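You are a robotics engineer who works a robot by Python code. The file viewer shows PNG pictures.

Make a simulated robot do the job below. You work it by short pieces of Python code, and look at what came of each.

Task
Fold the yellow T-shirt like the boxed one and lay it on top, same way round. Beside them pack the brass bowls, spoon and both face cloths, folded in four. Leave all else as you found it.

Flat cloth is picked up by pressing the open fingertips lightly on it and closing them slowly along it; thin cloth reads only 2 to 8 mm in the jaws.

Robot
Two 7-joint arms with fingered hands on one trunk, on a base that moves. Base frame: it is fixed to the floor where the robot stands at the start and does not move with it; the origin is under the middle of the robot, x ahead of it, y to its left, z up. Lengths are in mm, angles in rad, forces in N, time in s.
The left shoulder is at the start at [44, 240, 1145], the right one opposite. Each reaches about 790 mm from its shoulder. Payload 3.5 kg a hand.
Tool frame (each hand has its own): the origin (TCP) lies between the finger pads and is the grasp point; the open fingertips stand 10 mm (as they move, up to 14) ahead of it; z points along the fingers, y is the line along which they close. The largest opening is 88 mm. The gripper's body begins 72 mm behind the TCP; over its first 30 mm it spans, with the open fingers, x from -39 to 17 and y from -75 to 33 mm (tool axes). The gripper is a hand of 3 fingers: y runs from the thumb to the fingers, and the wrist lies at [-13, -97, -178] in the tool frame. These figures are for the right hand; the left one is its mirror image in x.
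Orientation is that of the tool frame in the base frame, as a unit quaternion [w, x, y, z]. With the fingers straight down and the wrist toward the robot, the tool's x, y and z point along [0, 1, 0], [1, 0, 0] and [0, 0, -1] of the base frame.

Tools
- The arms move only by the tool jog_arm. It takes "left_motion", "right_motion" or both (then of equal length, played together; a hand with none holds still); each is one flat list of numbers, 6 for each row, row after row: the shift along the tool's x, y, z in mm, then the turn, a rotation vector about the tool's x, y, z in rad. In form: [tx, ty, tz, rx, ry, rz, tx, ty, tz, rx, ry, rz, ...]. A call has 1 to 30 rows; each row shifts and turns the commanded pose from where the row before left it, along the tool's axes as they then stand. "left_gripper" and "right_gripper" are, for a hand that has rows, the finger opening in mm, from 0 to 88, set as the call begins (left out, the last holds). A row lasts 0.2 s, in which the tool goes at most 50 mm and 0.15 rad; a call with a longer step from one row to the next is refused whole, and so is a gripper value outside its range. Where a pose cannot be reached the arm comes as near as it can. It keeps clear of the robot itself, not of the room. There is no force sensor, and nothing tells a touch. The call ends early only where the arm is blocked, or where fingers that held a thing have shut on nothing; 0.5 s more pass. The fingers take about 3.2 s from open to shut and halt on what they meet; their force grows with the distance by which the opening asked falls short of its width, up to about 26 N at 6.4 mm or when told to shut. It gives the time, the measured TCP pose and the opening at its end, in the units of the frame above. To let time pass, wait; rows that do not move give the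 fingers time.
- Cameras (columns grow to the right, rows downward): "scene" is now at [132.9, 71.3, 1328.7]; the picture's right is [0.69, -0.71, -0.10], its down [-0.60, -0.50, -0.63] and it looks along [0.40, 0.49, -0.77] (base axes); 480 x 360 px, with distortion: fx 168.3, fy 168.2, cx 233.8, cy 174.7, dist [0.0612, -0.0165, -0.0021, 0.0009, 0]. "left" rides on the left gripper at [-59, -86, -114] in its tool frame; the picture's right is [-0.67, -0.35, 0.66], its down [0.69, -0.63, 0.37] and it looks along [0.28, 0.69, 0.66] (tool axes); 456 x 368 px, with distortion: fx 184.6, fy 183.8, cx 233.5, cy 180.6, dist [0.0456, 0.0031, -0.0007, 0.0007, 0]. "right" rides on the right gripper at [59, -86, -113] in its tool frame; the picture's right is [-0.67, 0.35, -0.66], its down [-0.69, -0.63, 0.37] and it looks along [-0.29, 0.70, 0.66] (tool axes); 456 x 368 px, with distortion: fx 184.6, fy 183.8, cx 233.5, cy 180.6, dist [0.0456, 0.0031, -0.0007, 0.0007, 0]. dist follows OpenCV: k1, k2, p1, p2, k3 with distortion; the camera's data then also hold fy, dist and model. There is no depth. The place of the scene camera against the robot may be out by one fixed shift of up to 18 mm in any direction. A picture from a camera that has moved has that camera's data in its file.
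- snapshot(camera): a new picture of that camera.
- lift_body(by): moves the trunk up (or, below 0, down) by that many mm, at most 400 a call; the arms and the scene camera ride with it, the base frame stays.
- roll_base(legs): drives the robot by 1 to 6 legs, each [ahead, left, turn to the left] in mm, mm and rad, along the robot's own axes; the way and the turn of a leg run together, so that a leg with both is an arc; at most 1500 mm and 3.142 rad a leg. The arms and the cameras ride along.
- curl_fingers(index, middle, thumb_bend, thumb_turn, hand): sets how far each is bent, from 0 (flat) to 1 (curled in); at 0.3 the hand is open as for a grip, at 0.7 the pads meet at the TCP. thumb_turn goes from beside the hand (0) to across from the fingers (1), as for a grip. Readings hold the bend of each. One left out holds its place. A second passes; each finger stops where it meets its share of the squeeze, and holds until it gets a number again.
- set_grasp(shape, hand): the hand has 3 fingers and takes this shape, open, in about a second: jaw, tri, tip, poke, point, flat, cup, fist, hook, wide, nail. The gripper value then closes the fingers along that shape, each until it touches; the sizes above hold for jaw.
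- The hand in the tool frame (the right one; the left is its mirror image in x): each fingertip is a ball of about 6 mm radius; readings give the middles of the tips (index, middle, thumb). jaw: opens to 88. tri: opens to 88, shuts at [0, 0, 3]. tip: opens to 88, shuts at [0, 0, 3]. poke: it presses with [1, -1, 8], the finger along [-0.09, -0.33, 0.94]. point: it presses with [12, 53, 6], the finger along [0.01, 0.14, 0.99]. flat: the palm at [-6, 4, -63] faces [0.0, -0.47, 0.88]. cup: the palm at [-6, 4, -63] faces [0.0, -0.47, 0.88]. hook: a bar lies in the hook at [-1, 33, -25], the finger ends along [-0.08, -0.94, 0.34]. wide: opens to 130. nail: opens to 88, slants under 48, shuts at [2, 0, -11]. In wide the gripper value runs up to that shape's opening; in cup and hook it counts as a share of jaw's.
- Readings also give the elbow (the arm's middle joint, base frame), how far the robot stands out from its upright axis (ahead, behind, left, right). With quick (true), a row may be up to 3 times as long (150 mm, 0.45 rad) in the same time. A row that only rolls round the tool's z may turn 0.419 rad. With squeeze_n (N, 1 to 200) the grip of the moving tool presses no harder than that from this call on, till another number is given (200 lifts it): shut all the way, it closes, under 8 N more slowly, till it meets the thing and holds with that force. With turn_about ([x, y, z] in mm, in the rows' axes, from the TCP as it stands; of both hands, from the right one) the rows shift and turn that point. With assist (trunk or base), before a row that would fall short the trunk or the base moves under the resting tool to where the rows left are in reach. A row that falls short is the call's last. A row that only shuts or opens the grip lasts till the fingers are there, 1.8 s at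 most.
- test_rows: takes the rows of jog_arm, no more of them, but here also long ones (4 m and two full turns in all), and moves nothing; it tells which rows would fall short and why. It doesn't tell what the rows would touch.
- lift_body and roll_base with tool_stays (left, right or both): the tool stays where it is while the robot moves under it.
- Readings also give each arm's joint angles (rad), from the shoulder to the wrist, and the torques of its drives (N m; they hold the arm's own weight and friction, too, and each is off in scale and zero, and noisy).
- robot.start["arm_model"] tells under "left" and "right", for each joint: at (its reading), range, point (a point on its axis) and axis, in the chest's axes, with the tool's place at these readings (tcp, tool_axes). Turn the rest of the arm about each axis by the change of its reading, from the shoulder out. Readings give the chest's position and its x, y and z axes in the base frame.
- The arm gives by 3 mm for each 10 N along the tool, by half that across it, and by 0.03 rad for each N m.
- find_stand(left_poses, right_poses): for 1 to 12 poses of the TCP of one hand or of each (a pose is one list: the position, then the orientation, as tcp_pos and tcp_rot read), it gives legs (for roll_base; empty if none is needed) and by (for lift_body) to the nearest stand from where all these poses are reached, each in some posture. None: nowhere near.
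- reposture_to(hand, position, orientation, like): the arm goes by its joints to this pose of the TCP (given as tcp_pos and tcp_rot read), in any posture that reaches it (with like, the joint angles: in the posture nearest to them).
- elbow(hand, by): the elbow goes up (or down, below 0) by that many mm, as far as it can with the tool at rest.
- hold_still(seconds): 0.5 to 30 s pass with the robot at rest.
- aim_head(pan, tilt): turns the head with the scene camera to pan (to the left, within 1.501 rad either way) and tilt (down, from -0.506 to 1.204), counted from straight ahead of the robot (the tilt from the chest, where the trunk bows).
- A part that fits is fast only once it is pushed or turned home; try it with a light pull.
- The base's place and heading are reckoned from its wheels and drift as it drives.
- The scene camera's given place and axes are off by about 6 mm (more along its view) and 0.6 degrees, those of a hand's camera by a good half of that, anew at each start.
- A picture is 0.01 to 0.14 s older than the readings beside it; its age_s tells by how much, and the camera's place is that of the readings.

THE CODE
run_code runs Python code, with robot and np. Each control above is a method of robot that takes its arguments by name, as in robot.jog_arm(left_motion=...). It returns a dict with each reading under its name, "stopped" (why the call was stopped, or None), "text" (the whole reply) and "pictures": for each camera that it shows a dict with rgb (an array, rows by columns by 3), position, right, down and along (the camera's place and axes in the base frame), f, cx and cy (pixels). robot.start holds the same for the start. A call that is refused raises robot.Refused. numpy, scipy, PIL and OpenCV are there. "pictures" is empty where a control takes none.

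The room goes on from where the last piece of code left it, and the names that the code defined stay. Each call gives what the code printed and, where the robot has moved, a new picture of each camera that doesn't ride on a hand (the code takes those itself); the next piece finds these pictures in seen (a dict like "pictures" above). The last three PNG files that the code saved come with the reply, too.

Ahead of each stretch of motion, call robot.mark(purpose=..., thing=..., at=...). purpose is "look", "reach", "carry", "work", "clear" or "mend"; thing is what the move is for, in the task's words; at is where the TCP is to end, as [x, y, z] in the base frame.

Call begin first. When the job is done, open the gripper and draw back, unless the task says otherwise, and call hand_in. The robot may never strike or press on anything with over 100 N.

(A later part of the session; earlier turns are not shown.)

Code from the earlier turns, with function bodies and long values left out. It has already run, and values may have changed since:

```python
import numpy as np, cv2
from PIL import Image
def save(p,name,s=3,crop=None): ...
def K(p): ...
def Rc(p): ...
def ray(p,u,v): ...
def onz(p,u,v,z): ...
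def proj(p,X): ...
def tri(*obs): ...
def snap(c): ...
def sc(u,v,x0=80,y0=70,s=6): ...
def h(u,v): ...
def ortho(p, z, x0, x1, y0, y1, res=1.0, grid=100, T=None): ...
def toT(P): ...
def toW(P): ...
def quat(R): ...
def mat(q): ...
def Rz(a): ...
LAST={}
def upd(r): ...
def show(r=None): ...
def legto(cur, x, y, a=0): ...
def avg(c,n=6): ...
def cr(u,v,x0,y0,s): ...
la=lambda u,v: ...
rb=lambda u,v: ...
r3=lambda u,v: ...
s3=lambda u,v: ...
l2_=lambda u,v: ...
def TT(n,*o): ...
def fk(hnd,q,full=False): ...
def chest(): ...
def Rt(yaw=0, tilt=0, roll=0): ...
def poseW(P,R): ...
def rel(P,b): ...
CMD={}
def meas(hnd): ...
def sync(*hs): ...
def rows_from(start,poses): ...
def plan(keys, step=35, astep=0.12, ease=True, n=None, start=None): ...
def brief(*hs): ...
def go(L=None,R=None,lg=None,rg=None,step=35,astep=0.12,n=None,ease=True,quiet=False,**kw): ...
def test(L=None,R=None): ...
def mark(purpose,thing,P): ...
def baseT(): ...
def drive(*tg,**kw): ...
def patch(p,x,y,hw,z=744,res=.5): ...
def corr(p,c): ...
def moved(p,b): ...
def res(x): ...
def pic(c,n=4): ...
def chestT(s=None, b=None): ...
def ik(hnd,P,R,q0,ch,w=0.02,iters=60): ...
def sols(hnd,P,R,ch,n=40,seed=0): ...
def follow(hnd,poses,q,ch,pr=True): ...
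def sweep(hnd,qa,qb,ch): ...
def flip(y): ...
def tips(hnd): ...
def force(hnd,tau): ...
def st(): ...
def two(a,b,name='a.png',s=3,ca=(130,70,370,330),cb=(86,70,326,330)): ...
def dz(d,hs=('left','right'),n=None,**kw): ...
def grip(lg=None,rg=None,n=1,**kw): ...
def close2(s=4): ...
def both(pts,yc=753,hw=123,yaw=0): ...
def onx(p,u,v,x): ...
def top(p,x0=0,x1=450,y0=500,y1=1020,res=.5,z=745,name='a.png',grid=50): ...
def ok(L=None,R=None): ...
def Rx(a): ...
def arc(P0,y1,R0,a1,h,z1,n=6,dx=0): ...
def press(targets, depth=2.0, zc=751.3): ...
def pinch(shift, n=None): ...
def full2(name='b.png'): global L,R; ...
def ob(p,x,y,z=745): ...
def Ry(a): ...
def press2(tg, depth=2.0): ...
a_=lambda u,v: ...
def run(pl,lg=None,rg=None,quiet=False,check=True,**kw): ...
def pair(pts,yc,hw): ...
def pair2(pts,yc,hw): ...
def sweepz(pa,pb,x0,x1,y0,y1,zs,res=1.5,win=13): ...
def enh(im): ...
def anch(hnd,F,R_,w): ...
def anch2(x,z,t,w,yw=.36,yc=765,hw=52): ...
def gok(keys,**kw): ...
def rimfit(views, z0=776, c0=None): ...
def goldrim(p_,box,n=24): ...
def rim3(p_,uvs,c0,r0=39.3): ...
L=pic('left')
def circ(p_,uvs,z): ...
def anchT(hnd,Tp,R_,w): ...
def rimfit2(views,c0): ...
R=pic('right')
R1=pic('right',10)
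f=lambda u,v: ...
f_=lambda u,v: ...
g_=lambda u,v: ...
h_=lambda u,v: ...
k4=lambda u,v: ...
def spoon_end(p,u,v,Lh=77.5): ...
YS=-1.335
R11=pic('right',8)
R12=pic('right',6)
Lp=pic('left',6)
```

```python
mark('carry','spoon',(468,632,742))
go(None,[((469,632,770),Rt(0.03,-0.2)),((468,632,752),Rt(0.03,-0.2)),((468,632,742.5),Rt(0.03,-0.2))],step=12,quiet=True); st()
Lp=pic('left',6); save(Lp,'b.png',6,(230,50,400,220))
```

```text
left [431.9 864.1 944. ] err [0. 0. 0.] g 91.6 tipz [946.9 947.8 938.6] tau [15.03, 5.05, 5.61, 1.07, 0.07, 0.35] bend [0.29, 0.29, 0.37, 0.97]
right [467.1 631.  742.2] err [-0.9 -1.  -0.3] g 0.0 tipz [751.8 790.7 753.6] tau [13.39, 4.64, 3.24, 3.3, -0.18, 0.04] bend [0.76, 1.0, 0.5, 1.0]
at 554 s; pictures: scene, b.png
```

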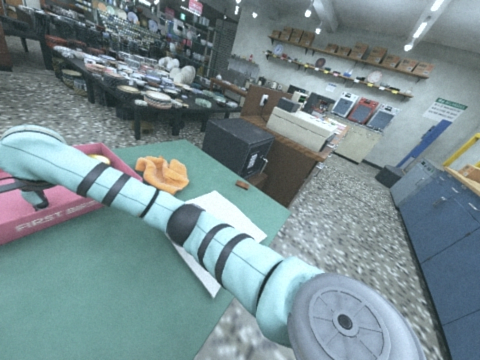

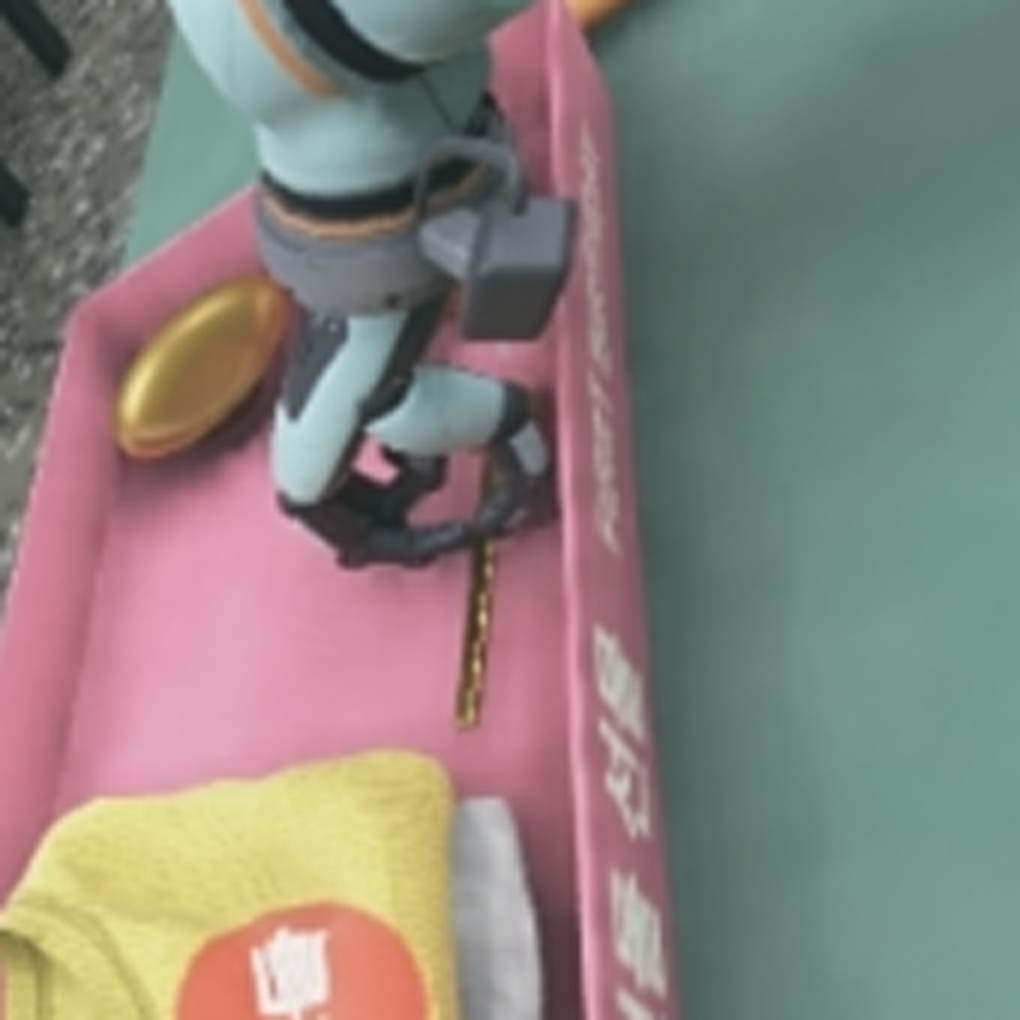

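```python
mark('clear','spoon',(430,560,880))
grip(None,14,squeeze_n=200)
go(None,[((470,632,770),Rt(0.03,-0.2)),((468,625,830),Rt(0.0,-0.15))],step=22,quiet=True); st()
Lp=pic('left',6); save(Lp,'b.png',6,(230,50,400,220))
R12=pic('right',6); top(R12,400,680,400,780,0.4,z=746,name='a.png',grid=20)
```

```text
left [431.7 864.1 944. ] err [-0.1 -0.1  0. ] g 91.6 tipz [946.9 947.8 938.6] tau [15.0, 4.7, 5.51, 1.15, 0.08, 0.33] bend [0.29, 0.29, 0.37, 0.97]
right [467.1 623.7 829.7] err [-0.9 -1.3 -0.3] g 14.0 tipz [837.7 870.1 842.2] tau [14.09, 4.66, 3.01, 2.42, -0.18, -0.01] bend [0.72, 0.93, 0.5, 1.0]
at 557 s; pictures: scene, b.png, a.png
```

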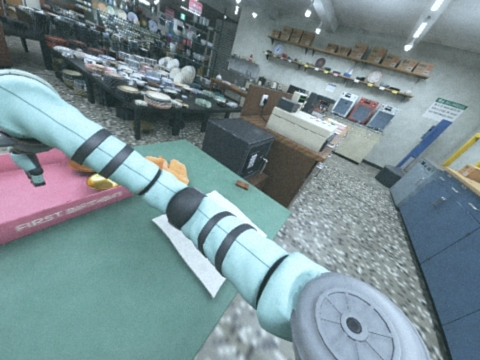

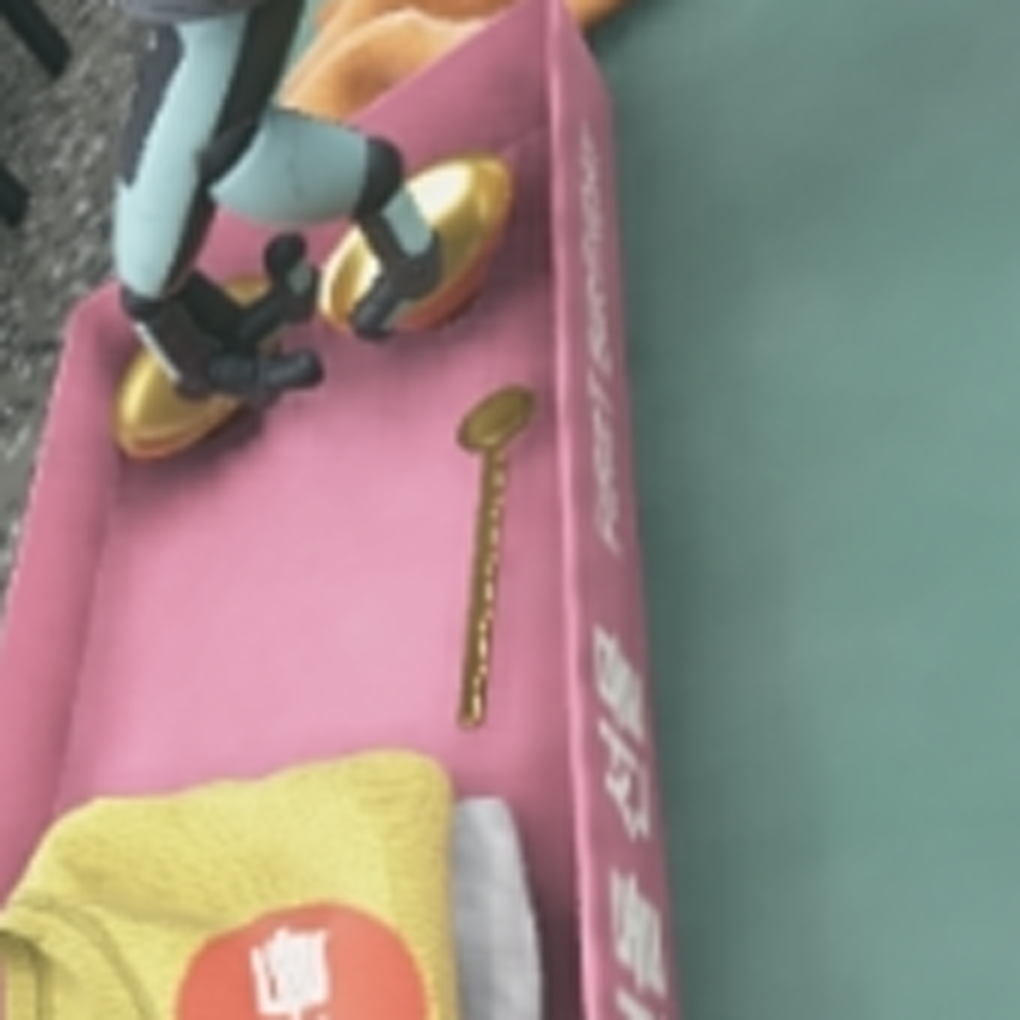

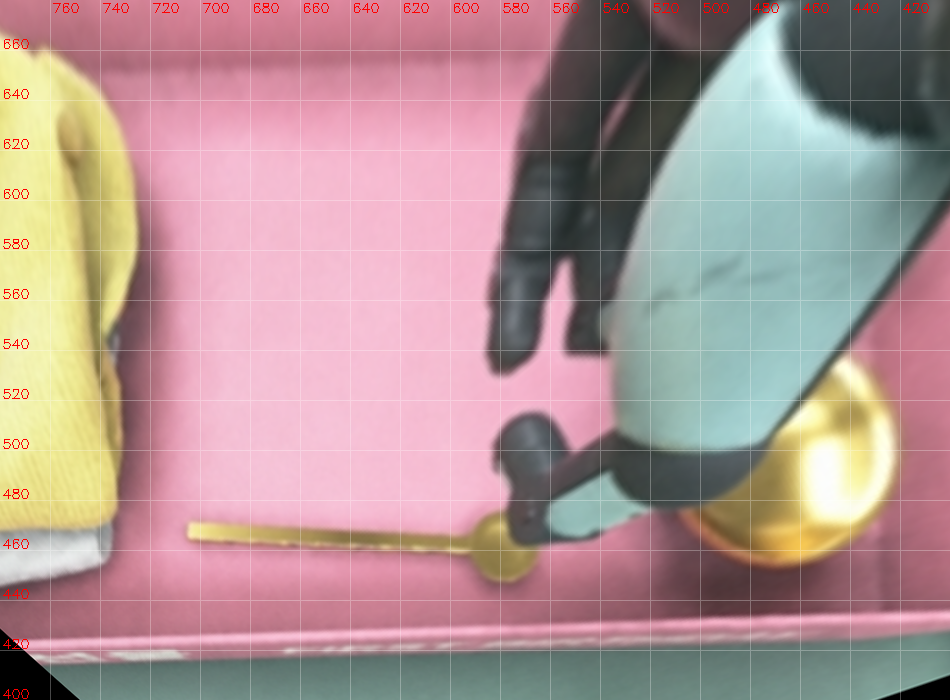

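```python
mark('reach','white face cloth',(55,230,752))
upd(robot.set_grasp(shape='jaw',hand='right')); upd(robot.set_grasp(shape='jaw',hand='left'))
print(toT(LAST['right_elbow']).round(),toT(LAST['left_elbow']).round(),tips('right').round())
drive((-410,390,0))
upd(robot.aim_head(pan=0,tilt=0.65)); brief()
S=pic('scene',8); save(S,'a.png',2.5); top(S,0,620,100,700,0.6,z=744,name='b.png',grid=50); full2('c.png')
```

```text
[195. 456. 885.] [ 169. 1127.  985.] [[517. 629. 820.]
 [517. 613. 817.]
 [417. 624. 836.]]
base [-415.911  383.948    0.004] None
left [257.5 508.7 944.1] err [-0.3 -0.1  0.3] 0.002 grip 87.6 q [1.745, 0.99, -0.728, 1.442, 2.018, -1.548, 0.372] el [ -6. 772. 985.]
right [292.9 268.4 829.3] err [-0.2 -0.   0.2] 0.0 grip 86.4 q [1.532, 0.539, -0.428, 1.326, 1.388, -2.182, 1.393] el [ 20. 101. 884.]
at 564 s; pictures: scene, a.png, b.png, c.png
```

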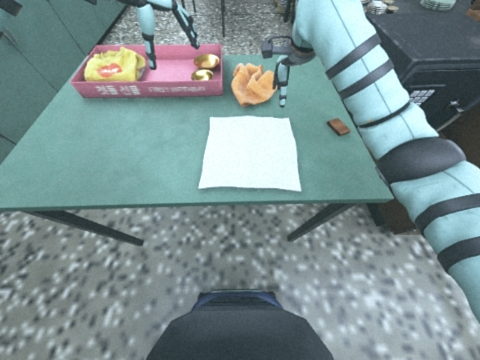

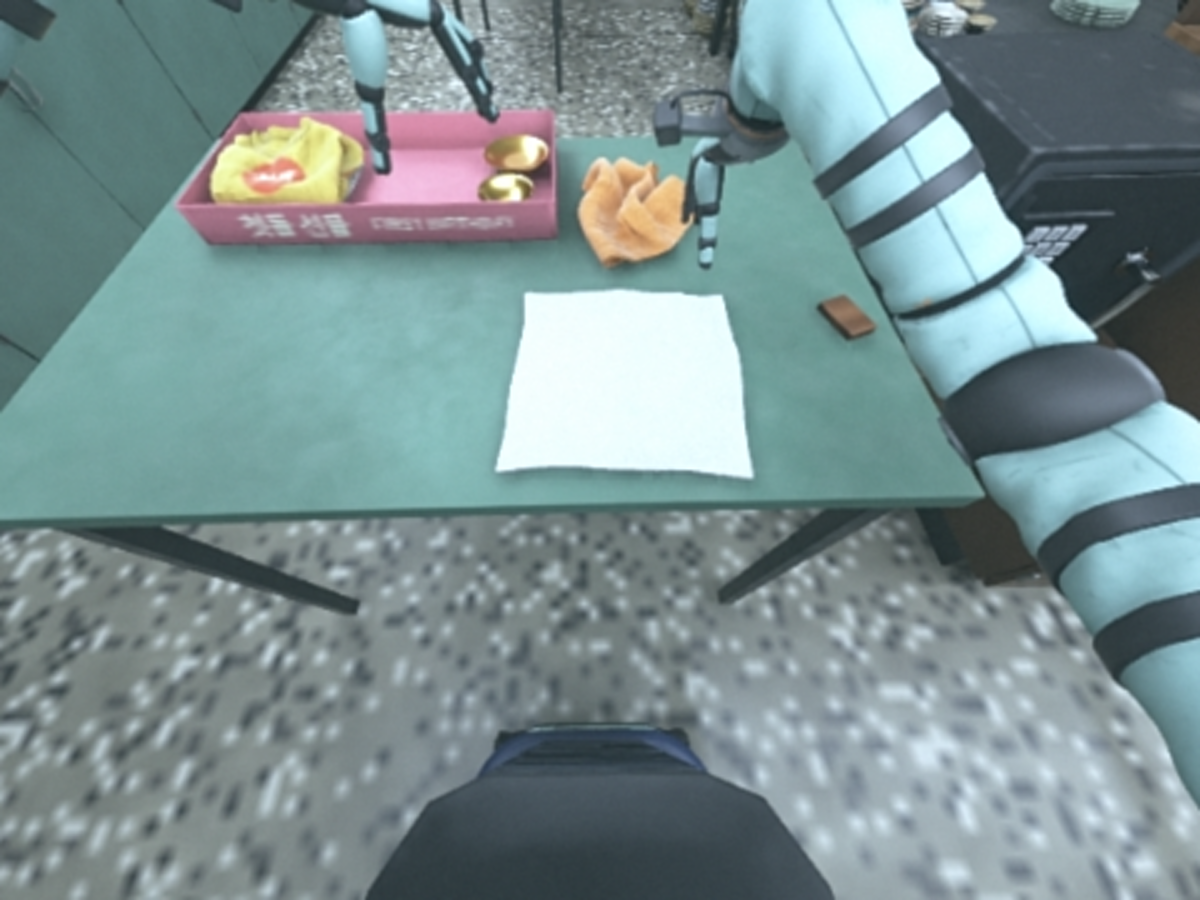

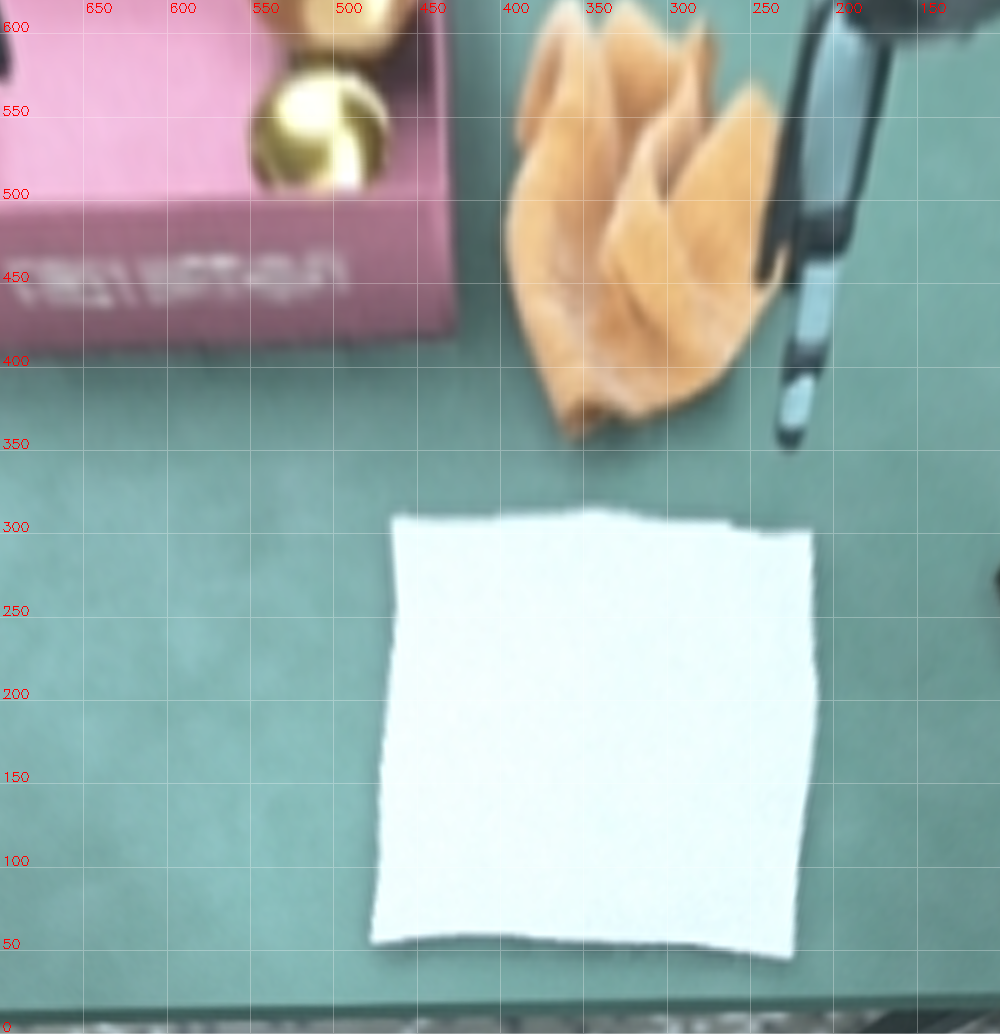

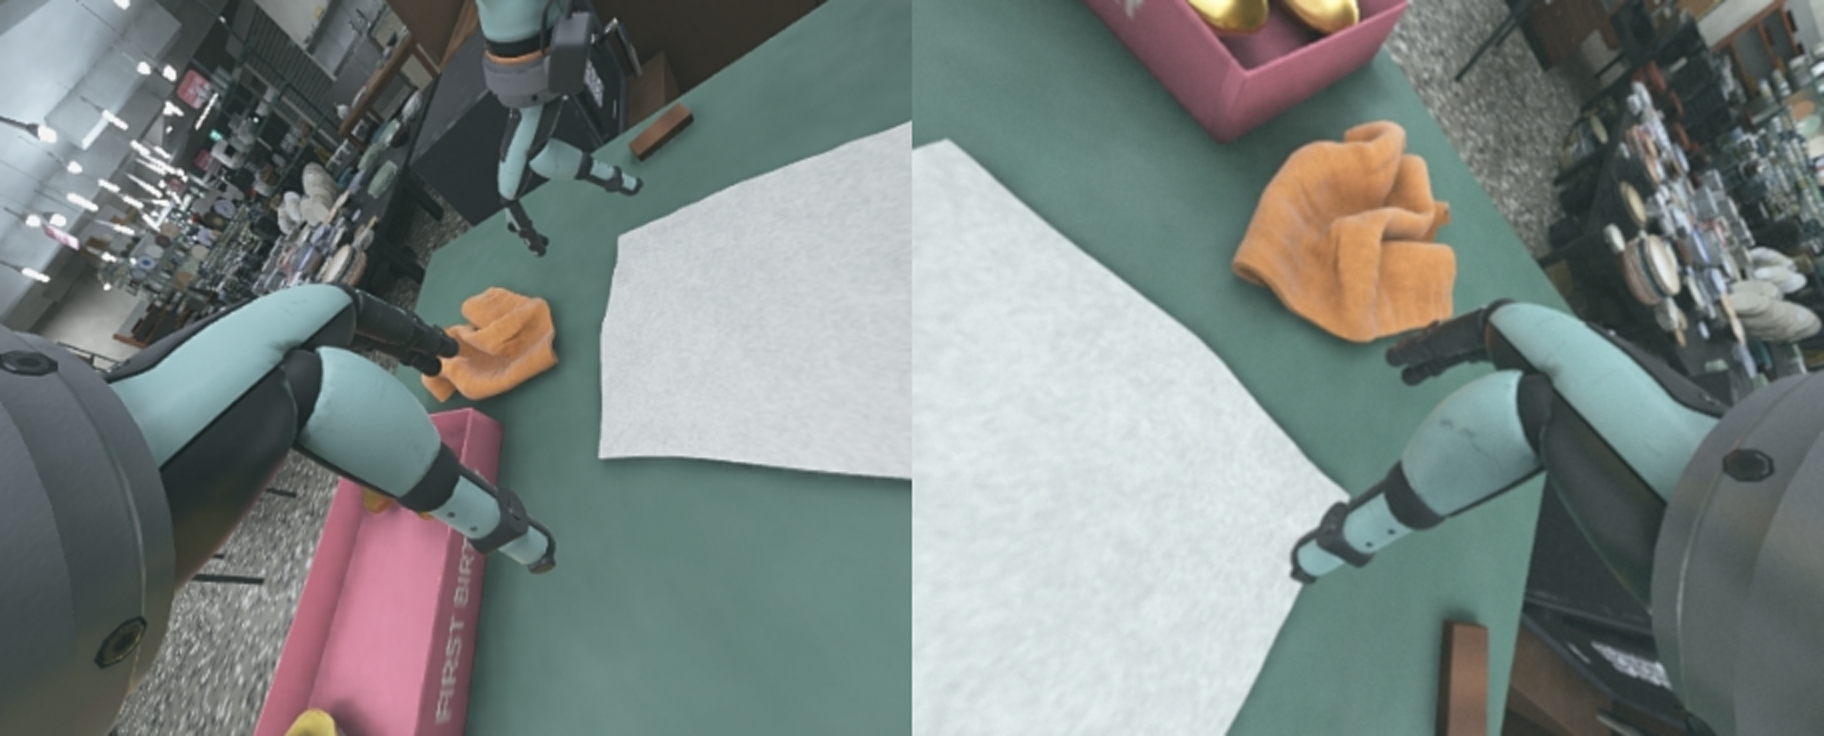

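```python
Lo,Ro,So=L,R,S
ch=chestT(); qL=np.array(LAST['left_joint angles']); qR=np.array(LAST['right_joint angles'])
print(LAST['trunk travel left (down, up)'])
for yw in (0.3,0.5,0.7):
    print(yw)
    follow('left',[CMD['left'],((62,460,790),Rt(-yw,.12)),((62,460,751),Rt(-yw,.12)),((180,455,860),Rt(-yw,.4)),((305,450,760),Rt(-yw,.6))],qL,ch)
    follow('right',[CMD['right'],((54,241,790),Rt(yw,.12)),((54,241,751),Rt(yw,.12)),((175,236,860),Rt(yw,.4)),((297,230,760),Rt(yw,.6))],qR,ch)
```

```text
[-69.0, 386.0]
0.3
  left [258. 509. 944.] [ 1.74  0.99 -0.73  1.43  2.02 -1.55  0.36] 0.0 0.0 [ -2. 770. 983.]
  left [ 62 460 790] [ 1.58  1.04 -1.12  2.48  1.34 -1.87  2.06] 0.0 0.0 [-18. 792. 940.]
  left [ 62 460 751] [ 1.48  1.01 -1.17  2.46  1.17 -1.84  2.03] 0.1 0.0 [-24. 793. 910.]
  left [180 455 860] [ 1.61  1.06 -1.01  2.21  1.06 -1.56  1.73] 0.0 0.0 [-18. 795. 951.]
  left [305 450 760] [ 1.4   0.85 -1.09  1.7   0.35 -0.99  1.58] 0.0 0.0 [-14. 759. 871.]
  right [293. 268. 829.] [ 1.54  0.53 -0.43  1.31  1.37 -2.17  1.38] 0.0 0.0 [ 24. 102. 883.]
  right [ 54 241 790] [ 0.81  0.52 -0.18  2.51  1.59 -2.65  1.67] 12.9 0.05 [-116.   36.  723.]
  right [ 54 241 751] [ 0.61  0.01 -0.04  2.51  1.1  -2.57  1.  ] 6.2 0.023 [-193.  165.  666.]
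  right [175 236 860] [ 0.99  0.15  0.13  2.27  1.03 -2.24  0.82] 0.0 0.0 [-81. 146. 722.]
  right [297 230 760] [ 0.85  0.25  0.04  1.78  0.62 -1.13  0.27] 0.0 0.0 [-111.  108.  704.]
0.5
  left [258. 509. 944.] [ 1.74  0.99 -0.73  1.43  2.02 -1.55  0.36] 0.0 0.0 [ -2. 770. 983.]
  left [ 62 460 790] [ 1.48  1.1  -1.01  2.47  1.28 -1.64  1.7 ] 0.1 0.001 [-36. 814. 928.]
  left [ 62 460 751] [ 1.37  1.07 -1.06  2.45  1.12 -1.6   1.67] 0.1 0.0 [-43. 814. 899.]
  left [180 455 860] [ 1.5   1.11 -0.89  2.18  1.07 -1.3   1.38] 0.0 0.0 [-34. 813. 936.]
  left [305 450 760] [ 1.29  0.85 -0.92  1.65  0.48 -0.69  1.13] 0.0 0.0 [-29. 770. 850.]
  right [293. 268. 829.] [ 1.54  0.53 -0.43  1.31  1.37 -2.17  1.38] 0.0 0.0 [ 24. 102. 883.]
  right [ 54 241 790] [ 0.79  0.67 -0.15  2.51  1.55 -2.27  1.32] 5.3 0.02 [-121.   -6.  744.]
  right [ 54 241 751] [ 0.63  0.4  -0.09  2.51  1.35 -2.3   1.05] 0.1 0.001 [-170.   53.  688.]
  right [175 236 860] [ 0.96  0.38  0.11  2.22  1.28 -2.06  0.76] 0.0 0.0 [-78.  80. 734.]
  right [297 230 760] [ 0.88  0.23  0.17  1.71  0.95 -1.2  -0.05] 0.0 0.0 [-103.  112.  708.]
0.7
  left [258. 509. 944.] [ 1.74  0.99 -0.73  1.43  2.02 -1.55  0.36] 0.0 0.0 [ -2. 770. 983.]
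  left [ 62 460 790] [ 1.38  1.14 -0.9   2.43  1.31 -1.44  1.34] 0.1 0.0 [-52. 828. 917.]
  left [ 62 460 751] [ 1.27  1.1  -0.94  2.41  1.16 -1.4   1.31] 0.1 0.0 [-60. 829. 888.]
  left [180 455 860] [ 1.4   1.12 -0.77  2.12  1.21 -1.09  0.99] 0.0 0.0 [-46. 823. 921.]
  left [305 450 760] [ 1.27  0.85 -0.85  1.56  0.92 -0.48  0.51] 0.0 0.0 [-33. 774. 847.]
  right [293. 268. 829.] [ 1.54  0.53 -0.43  1.31  1.37 -2.17  1.38] 0.0 0.0 [ 24. 102. 883.]
  right [ 54 241 790] [ 0.77  0.75 -0.11  2.48  1.61 -2.04  1.03] 0.0 0.0 [-127.  -27.  757.]
  right [ 54 241 751] [ 0.64  0.65 -0.11  2.46  1.45 -1.98  0.87] 0.1 0.0 [-162.  -11.  724.]
  right [175 236 860] [ 0.95  0.59  0.07  2.13  1.48 -1.82  0.6 ] 0.0 0.0 [-81.  22. 758.]
  right [297 230 760] [ 0.93  0.32  0.18  1.59  1.26 -1.26 -0.25] 0.0 0.0 [-89.  91. 723.]
at 564 s; pictures: none, as the robot has not moved
```

```python
TT('safe top corner',(R1,259,50),(So,414,60))
for bx,by in ((-440,350),(-440,384)):
    ch=chestT(-155,(bx,by,0)); d_=np.array([bx+416,by-384,0])
    qRm=qL.copy()
    print(bx,by)
    for hnd,q_,ys,sg in (('left',qL,(460,455,450),-1),('right',qR,(241,236,230),1)):
        follow(hnd,[(CMD[hnd][0]+d_,CMD[hnd][1]),((58,ys[0],790),Rt(sg*.5,.12)),((58,ys[0],751),Rt(sg*.5,.12)),((180,ys[1],860),Rt(sg*.5,.4)),((305,ys[2],760),Rt(sg*.5,.6))],q_,ch)
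```

```text
safe top corner [ 379.  -101.7  857. ] [2.2, 2.2]
-440 350
  left [234. 475. 944.] [ 1.73  0.99 -0.72  1.41  2.02 -1.54  0.34] 0.3 0.0 [-30. 732. 983.]
  left [ 58 460 790] [ 1.35  1.23 -0.9   2.42  1.28 -1.48  1.48] 0.1 0.0 [-95. 808. 931.]
  left [ 58 460 751] [ 1.25  1.19 -0.94  2.4   1.12 -1.43  1.46] 0.1 0.0 [-101.  808.  904.]
  left [180 455 860] [ 1.4   1.17 -0.8   2.09  1.11 -1.16  1.18] 0.0 0.0 [-80. 794. 931.]
  left [305 450 760] [ 1.26  0.86 -0.83  1.53  0.63 -0.57  0.87] 0.0 0.0 [-62. 738. 849.]
  right [269. 234. 829.] [ 1.55  0.51 -0.44  1.27  1.35 -2.14  1.35] 0.0 0.0 [ -4.  70. 887.]
  right [ 58 241 790] [ 0.95  0.69 -0.34  2.39  1.42 -2.13  1.33] 0.0 0.0 [-113.  -34.  770.]
  right [ 58 241 751] [ 0.82  0.64 -0.36  2.37  1.23 -2.01  1.18] 0.1 0.0 [-143.  -30.  742.]
  right [180 236 860] [ 1.07  0.61 -0.18  2.07  1.17 -1.73  0.86] 0.0 0.0 [-83.  -6. 782.]
  right [305 230 760] [ 1.01  0.47 -0.19  1.52  0.87 -0.89  0.18] 0.0 0.0 [-95.  27. 752.]
-440 384
  left [234. 509. 944.] [ 1.73  0.99 -0.72  1.41  2.02 -1.54  0.34] 0.3 0.0 [-30. 766. 983.]
  left [ 58 460 790] [ 1.45  1.11 -0.98  2.39  1.27 -1.58  1.59] 0.1 0.001 [-66. 812. 926.]
  left [ 58 460 751] [ 1.35  1.07 -1.02  2.37  1.12 -1.53  1.57] 0.1 0.0 [-73. 812. 898.]
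  left [180 455 860] [ 1.48  1.07 -0.87  2.07  1.08 -1.24  1.27] 0.0 0.0 [-58. 804. 931.]
  left [305 450 760] [ 1.31  0.8  -0.89  1.51  0.55 -0.61  0.99] 0.0 0.0 [-49. 752. 850.]
  right [269. 268. 829.] [ 1.55  0.51 -0.44  1.27  1.35 -2.14  1.35] 0.0 0.0 [ -4. 104. 887.]
  right [ 58 241 790] [ 0.86  0.75 -0.22  2.41  1.46 -2.07  1.23] 0.0 0.0 [-135.  -23.  769.]
  right [ 58 241 751] [ 0.74  0.68 -0.24  2.39  1.29 -1.97  1.08] 0.1 0.0 [-166.  -14.  739.]
  right [180 236 860] [ 1.01  0.63 -0.07  2.08  1.24 -1.73  0.77] 0.0 0.0 [-96.  15. 776.]
  right [305 230 760] [ 0.97  0.45 -0.06  1.52  0.97 -0.95  0.04] 0.0 0.0 [-104.   60.  745.]
at 564 s; pictures: none, as the robot has not moved
```

```python
mark('reach','white face cloth',(54,241,752))
drive((-433,350,0))
upd(robot.elbow(hand='right',by=70)); sync(); brief('right')
go([((140,470,860),Rt(-0.6,.1)),((62,460,785),Rt(-.45,.12))],[((140,240,820),Rt(0.3,0.0)),((54,241,785),Rt(.45,.12))],lg=32,rg=32,step=35,squeeze_n=200)
full2('c.png'); 
a_=top(L,0,330,180,510,0.5,z=744,name=None,grid=20); b_=top(R,0,330,180,510,0.5,z=744,name=None,grid=20); Image.fromarray(np.hstack([a_,b_])).save('a.png')
```

```text
base [-432.129  355.156    0.002] None
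right [275.3 231.9 829.4] err [0. 0. 0.] 0.0 grip 86.4 q [1.719, 0.78, -0.901, 1.339, 1.602, -1.838, 1.426] el [  3.  23. 952.]
left [ 62.2 459.2 783.9] err [ 0.2 -0.8 -1.1] 0.004 grip 32.8 q [1.382, 1.194, -0.939, 2.452, 1.26, -1.574, 1.618] el [-78. 805. 928.]
right [ 54.3 240.2 784.2] err [ 0.3 -0.8 -0.8] 0.005 grip 31.8 q [1.279, 1.185, -0.827, 2.484, 1.279, -1.621, 1.59] el [ -88. -105.  910.]
at 569 s; pictures: scene, c.png, a.png
```

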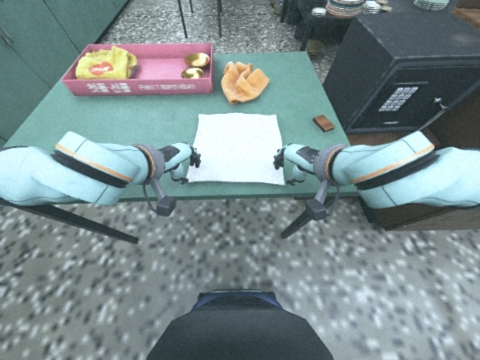

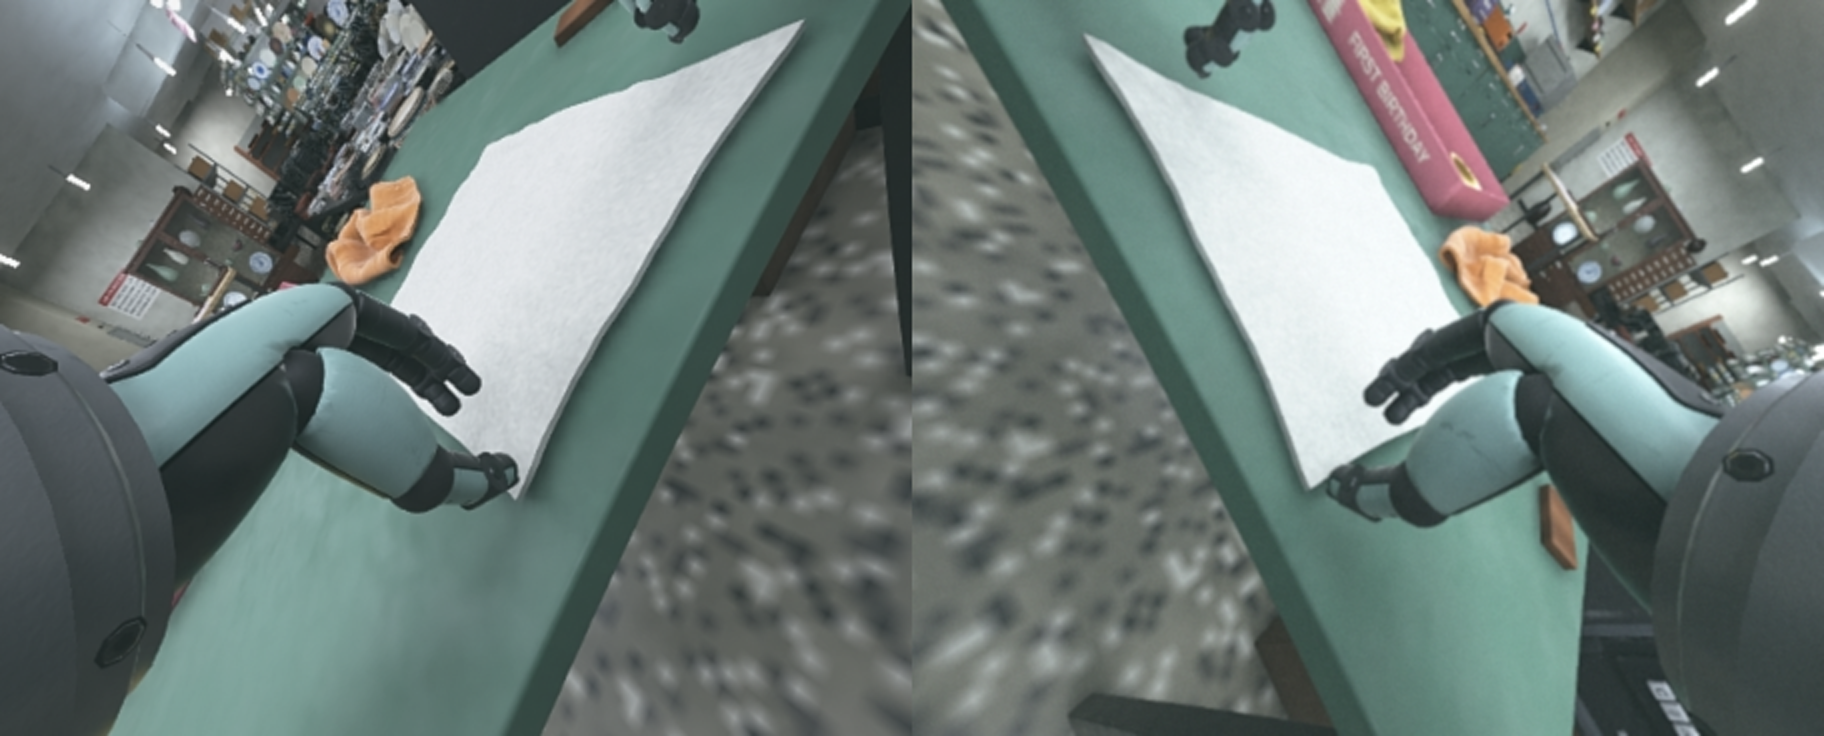

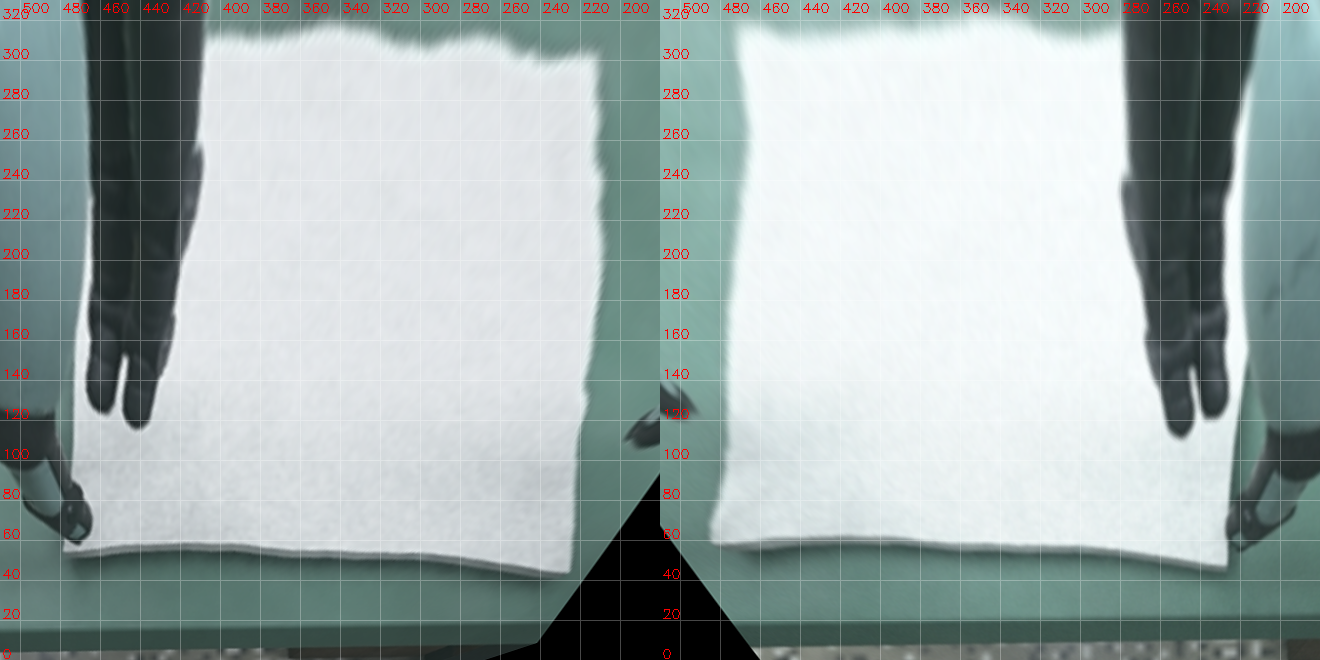

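```python
def T2(n,l,r): return TT(n,(L,l[0]/2-.25,l[1]/2-.25),(R,(r[0]-912)/2-.25,r[1]/2-.25))
T2('NL',(519,499),(1086,35)); T2('NR',(803,20),(1309,488))
for nm,p_,uv in (('FR',L,(486,146)),('FL',R,(1374-912,168))): print(nm,toT(onz(p_,uv[0]/2-.25,uv[1]/2-.25,746)).round(1))
two(L,R,'a.png',s=6,ca=(200,170,320,290),cb=(140,170,260,290))
```

```text
NL [ 53.7 477.  746.7] [2.5, 2.5]
NR [ 44.3 227.5 745.6] [1.2, 1.2]
FR [297.1 216.6 746. ]
FL [311.4 466.5 746. ]
at 569 s; pictures: a.png
```

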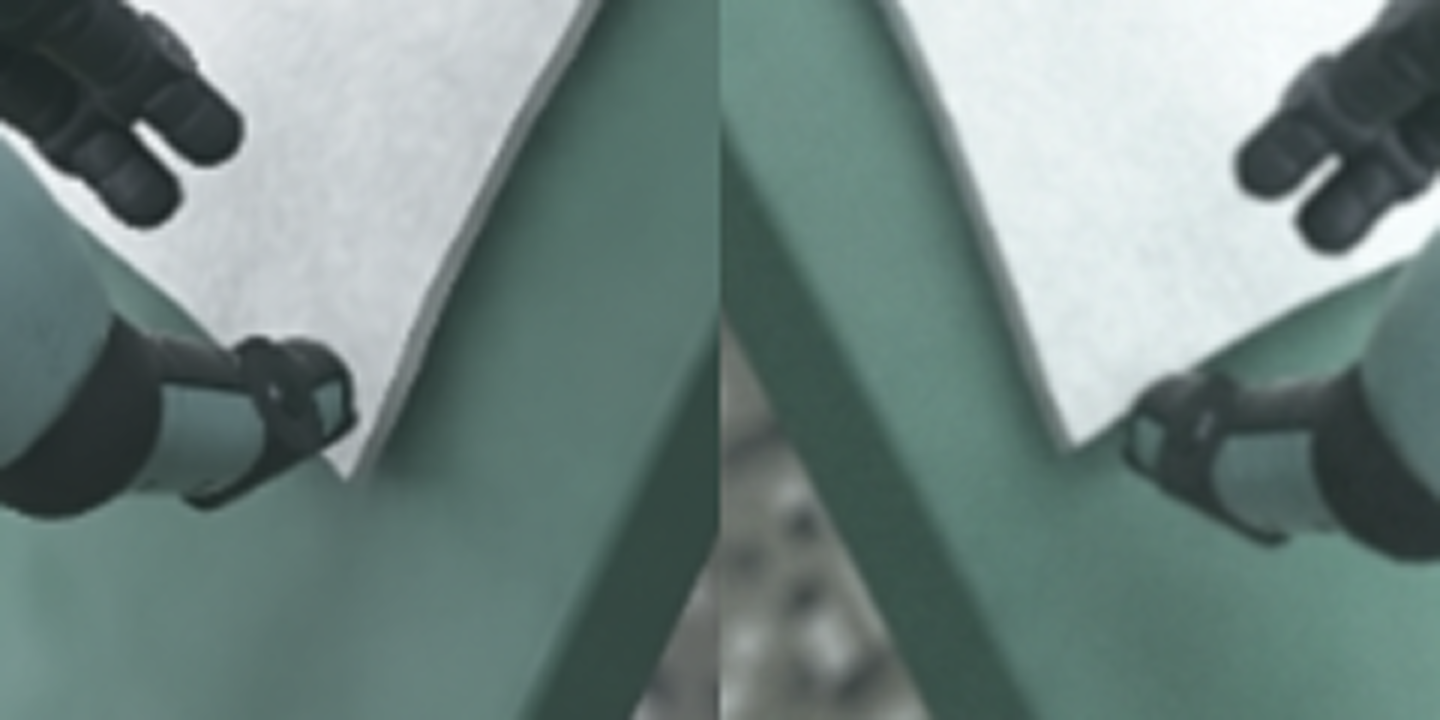

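```python
mark('reach','white face cloth',(53,247,751))
RL,RR=Rt(-.45,.12),Rt(.45,.12)
go([((61,456.5,762),RL)],[((53,247.5,762),RR)],step=15,quiet=True)
press2({'left':(61,456.5,RL),'right':(53,247.5,RR)},depth=2.0); st()
def close_down(dz=-1.5,sh=0,hs=('left','right')):
    k={h_:[(CMD[h_][0]+np.r_[(CMD[h_][1][:,1]*sh)[:2],dz],CMD[h_][1])] for h_ in hs}
    w=max(LAST[h_+'_grip_width'] for h_ in hs); pl=plan(k,n=int(np.ceil(w/27.5/.2)),ease=False)
    for h_ in pl: pl[h_]=pl[h_]+[pl[h_][-1]]*2
    run(pl,0 if 'left' in hs else None,0 if 'right' in hs else None,quiet=True)
close_down(); st()
mark('work','white face cloth',(290,235,762))
go([((66,456,780),Rt(-.45,.2))],[((58,247.5,780),Rt(.45,.2))],step=12,quiet=True); st()
L=pic('left');R=pic('right'); two(L,R,'a.png',s=4,ca=(130,110,350,310),cb=(106,110,326,310))
```

```text
left [ 60.3 457.  752.6] err [-0.5 -0.9  1.7] g 33.0 tipz [752.  751.6 748.4] tau [8.14, 5.62, 3.19, 0.73, 0.12, -0.06] bend [0.55, 0.56, 0.54, 1.0]
right [ 52.6 247.8 752.4] err [-0.4 -0.3  0.9] g 31.8 tipz [751.5 752.1 748.2] tau [7.14, 5.32, 2.59, 1.13, 0.05, 0.04] bend [0.56, 0.55, 0.55, 1.0]
left [ 60.4 457.2 752.2] err [-0.4 -0.7  2.8] g 0.0 tipz [751.5 749.1 754. ] tau [8.05, 4.76, 3.4, 1.09, 0.15, 0.16] bend [0.74, 0.7, 0.75, 1.0]
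right [ 53.4 247.8 751.7] err [ 0.4 -0.3  1.7] g 0.0 tipz [749.4 749.3 749. ] tau [7.22, 5.31, 2.96, 1.17, -0.13, 0.02] bend [0.72, 0.7, 0.7, 1.0]
left [ 66.6 454.9 779.5] err [ 0.6 -1.1 -0.5] g 0.0 tipz [778.8 777.1 781.3] tau [9.42, 5.24, 5.11, 1.61, -0.41, 0.03] bend [0.74, 0.69, 0.76, 1.0]
right [ 58.4 247.5 779.3] err [ 0.4 -0.  -0.7] g 0.0 tipz [776.7 777.1 776.4] tau [8.02, 5.95, 3.8, 1.27, -0.41, -0.01] bend [0.72, 0.7, 0.7, 1.0]
at 576 s; pictures: scene, a.png
```

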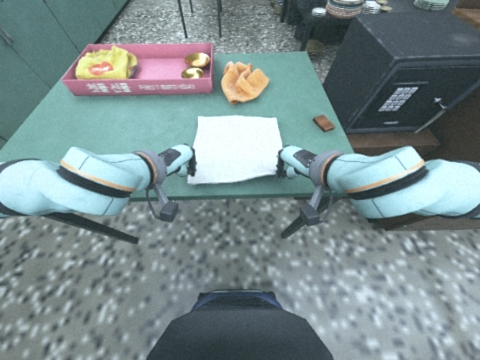

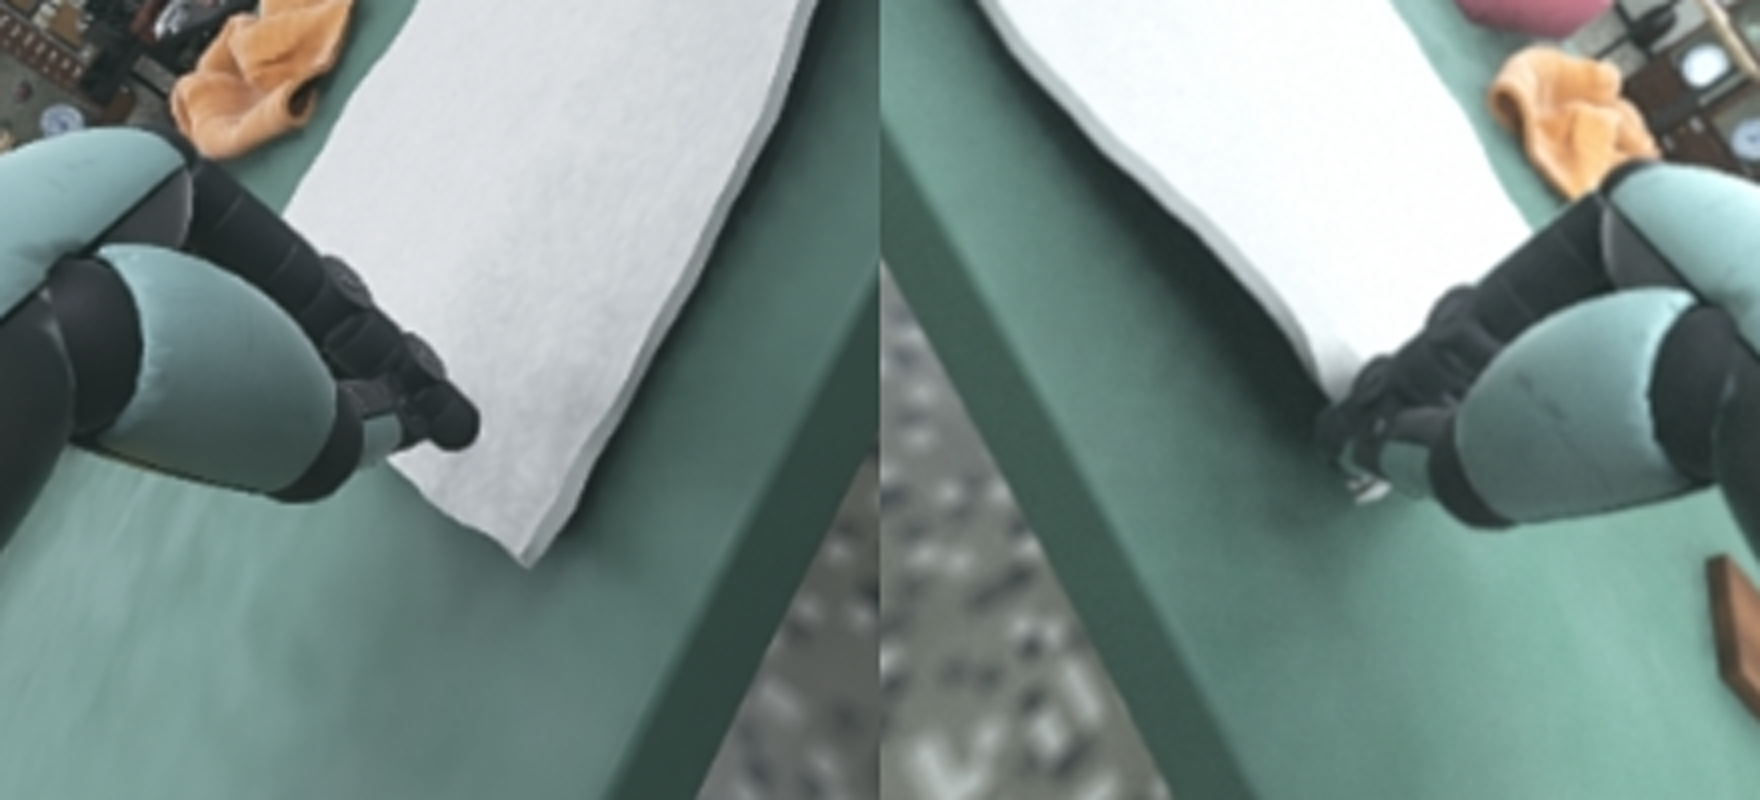

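```python
a_=top(L,0,160,380,520,0.25,z=746,name=None,grid=20); b_=top(R,0,160,380,520,0.25,z=746,name=None,grid=20); Image.fromarray(np.hstack([a_,b_])).save('a.png')
```

```text
at 576 s; pictures: a.png
```

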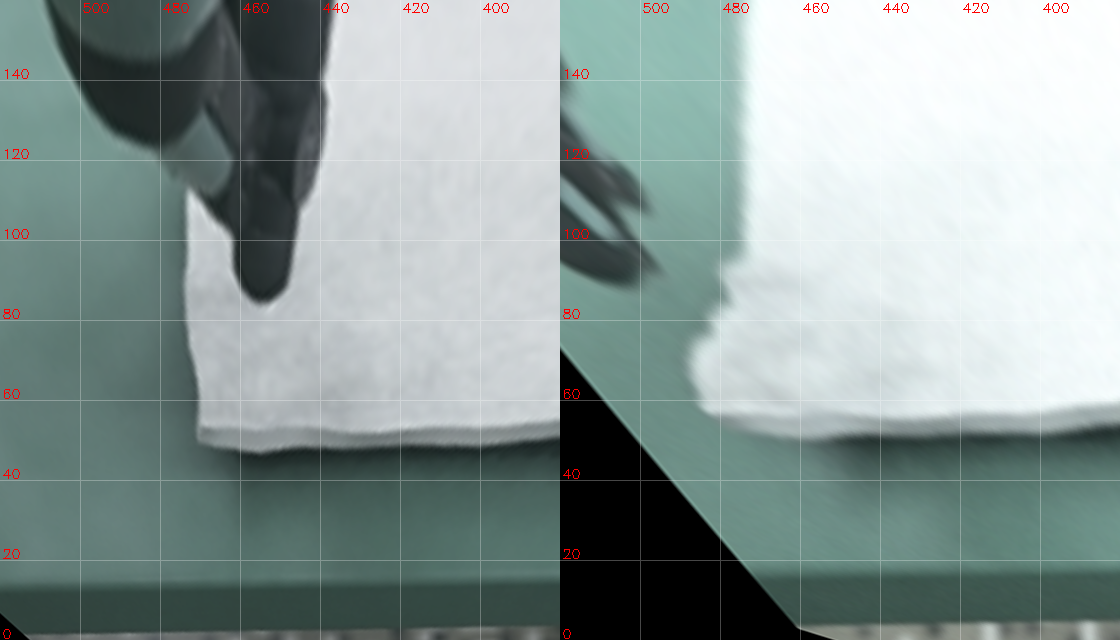

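```python
mark('mend','white face cloth',(58,452,751))
RL=Rt(-.38,.13)
go([((58,452,775),RL),((58,452,762),RL)],None,lg=35,n=8,quiet=True)
press2({'left':(58,452,RL)},depth=2.5); st(); print(tips('left').round(1))
close_down(dz=-2,sh=-12,hs=('left',)); st()
L=pic('left');R=pic('right'); two(L,R,'a.png',s=6,ca=(180,150,320,290),cb=(20,0,160,140))
```

```text
left [ 56.8 452.3 753.2] err [-0.8 -0.7  1.9] g 34.8 tipz [752.6 754.1 748. ] tau [8.33, 4.93, 2.96, 0.86, 0.14, 0.03] bend [0.54, 0.54, 0.53, 1.0]
right [ 57.6 247.2 779.8] err [-0.4 -0.3 -0.2] g 0.0 tipz [777.2 777.6 776.9] tau [7.68, 4.96, 3.77, 1.16, -0.44, 0.06] bend [0.72, 0.7, 0.7, 1.0]
[[ 76.1 438.2 752.6]
 [ 82.1 452.9 754.1]
 [ 35.9 460.9 748. ]]
left [ 47.3 455.9 752.4] err [ 0.7 -1.4  3.1] g 0.0 tipz [749.1 749.4 747.9] tau [6.23, 4.7, 1.91, 1.0, 0.41, -0.16] bend [0.7, 0.71, 0.69, 1.0]
right [ 57.9 247.5 779.5] err [-0.1  0.  -0.5] g 0.0 tipz [776.9 776.6 776.6] tau [8.44, 6.54, 3.85, 1.25, -0.44, -0.25] bend [0.72, 0.7, 0.7, 1.0]
at 581 s; pictures: scene, a.png
```

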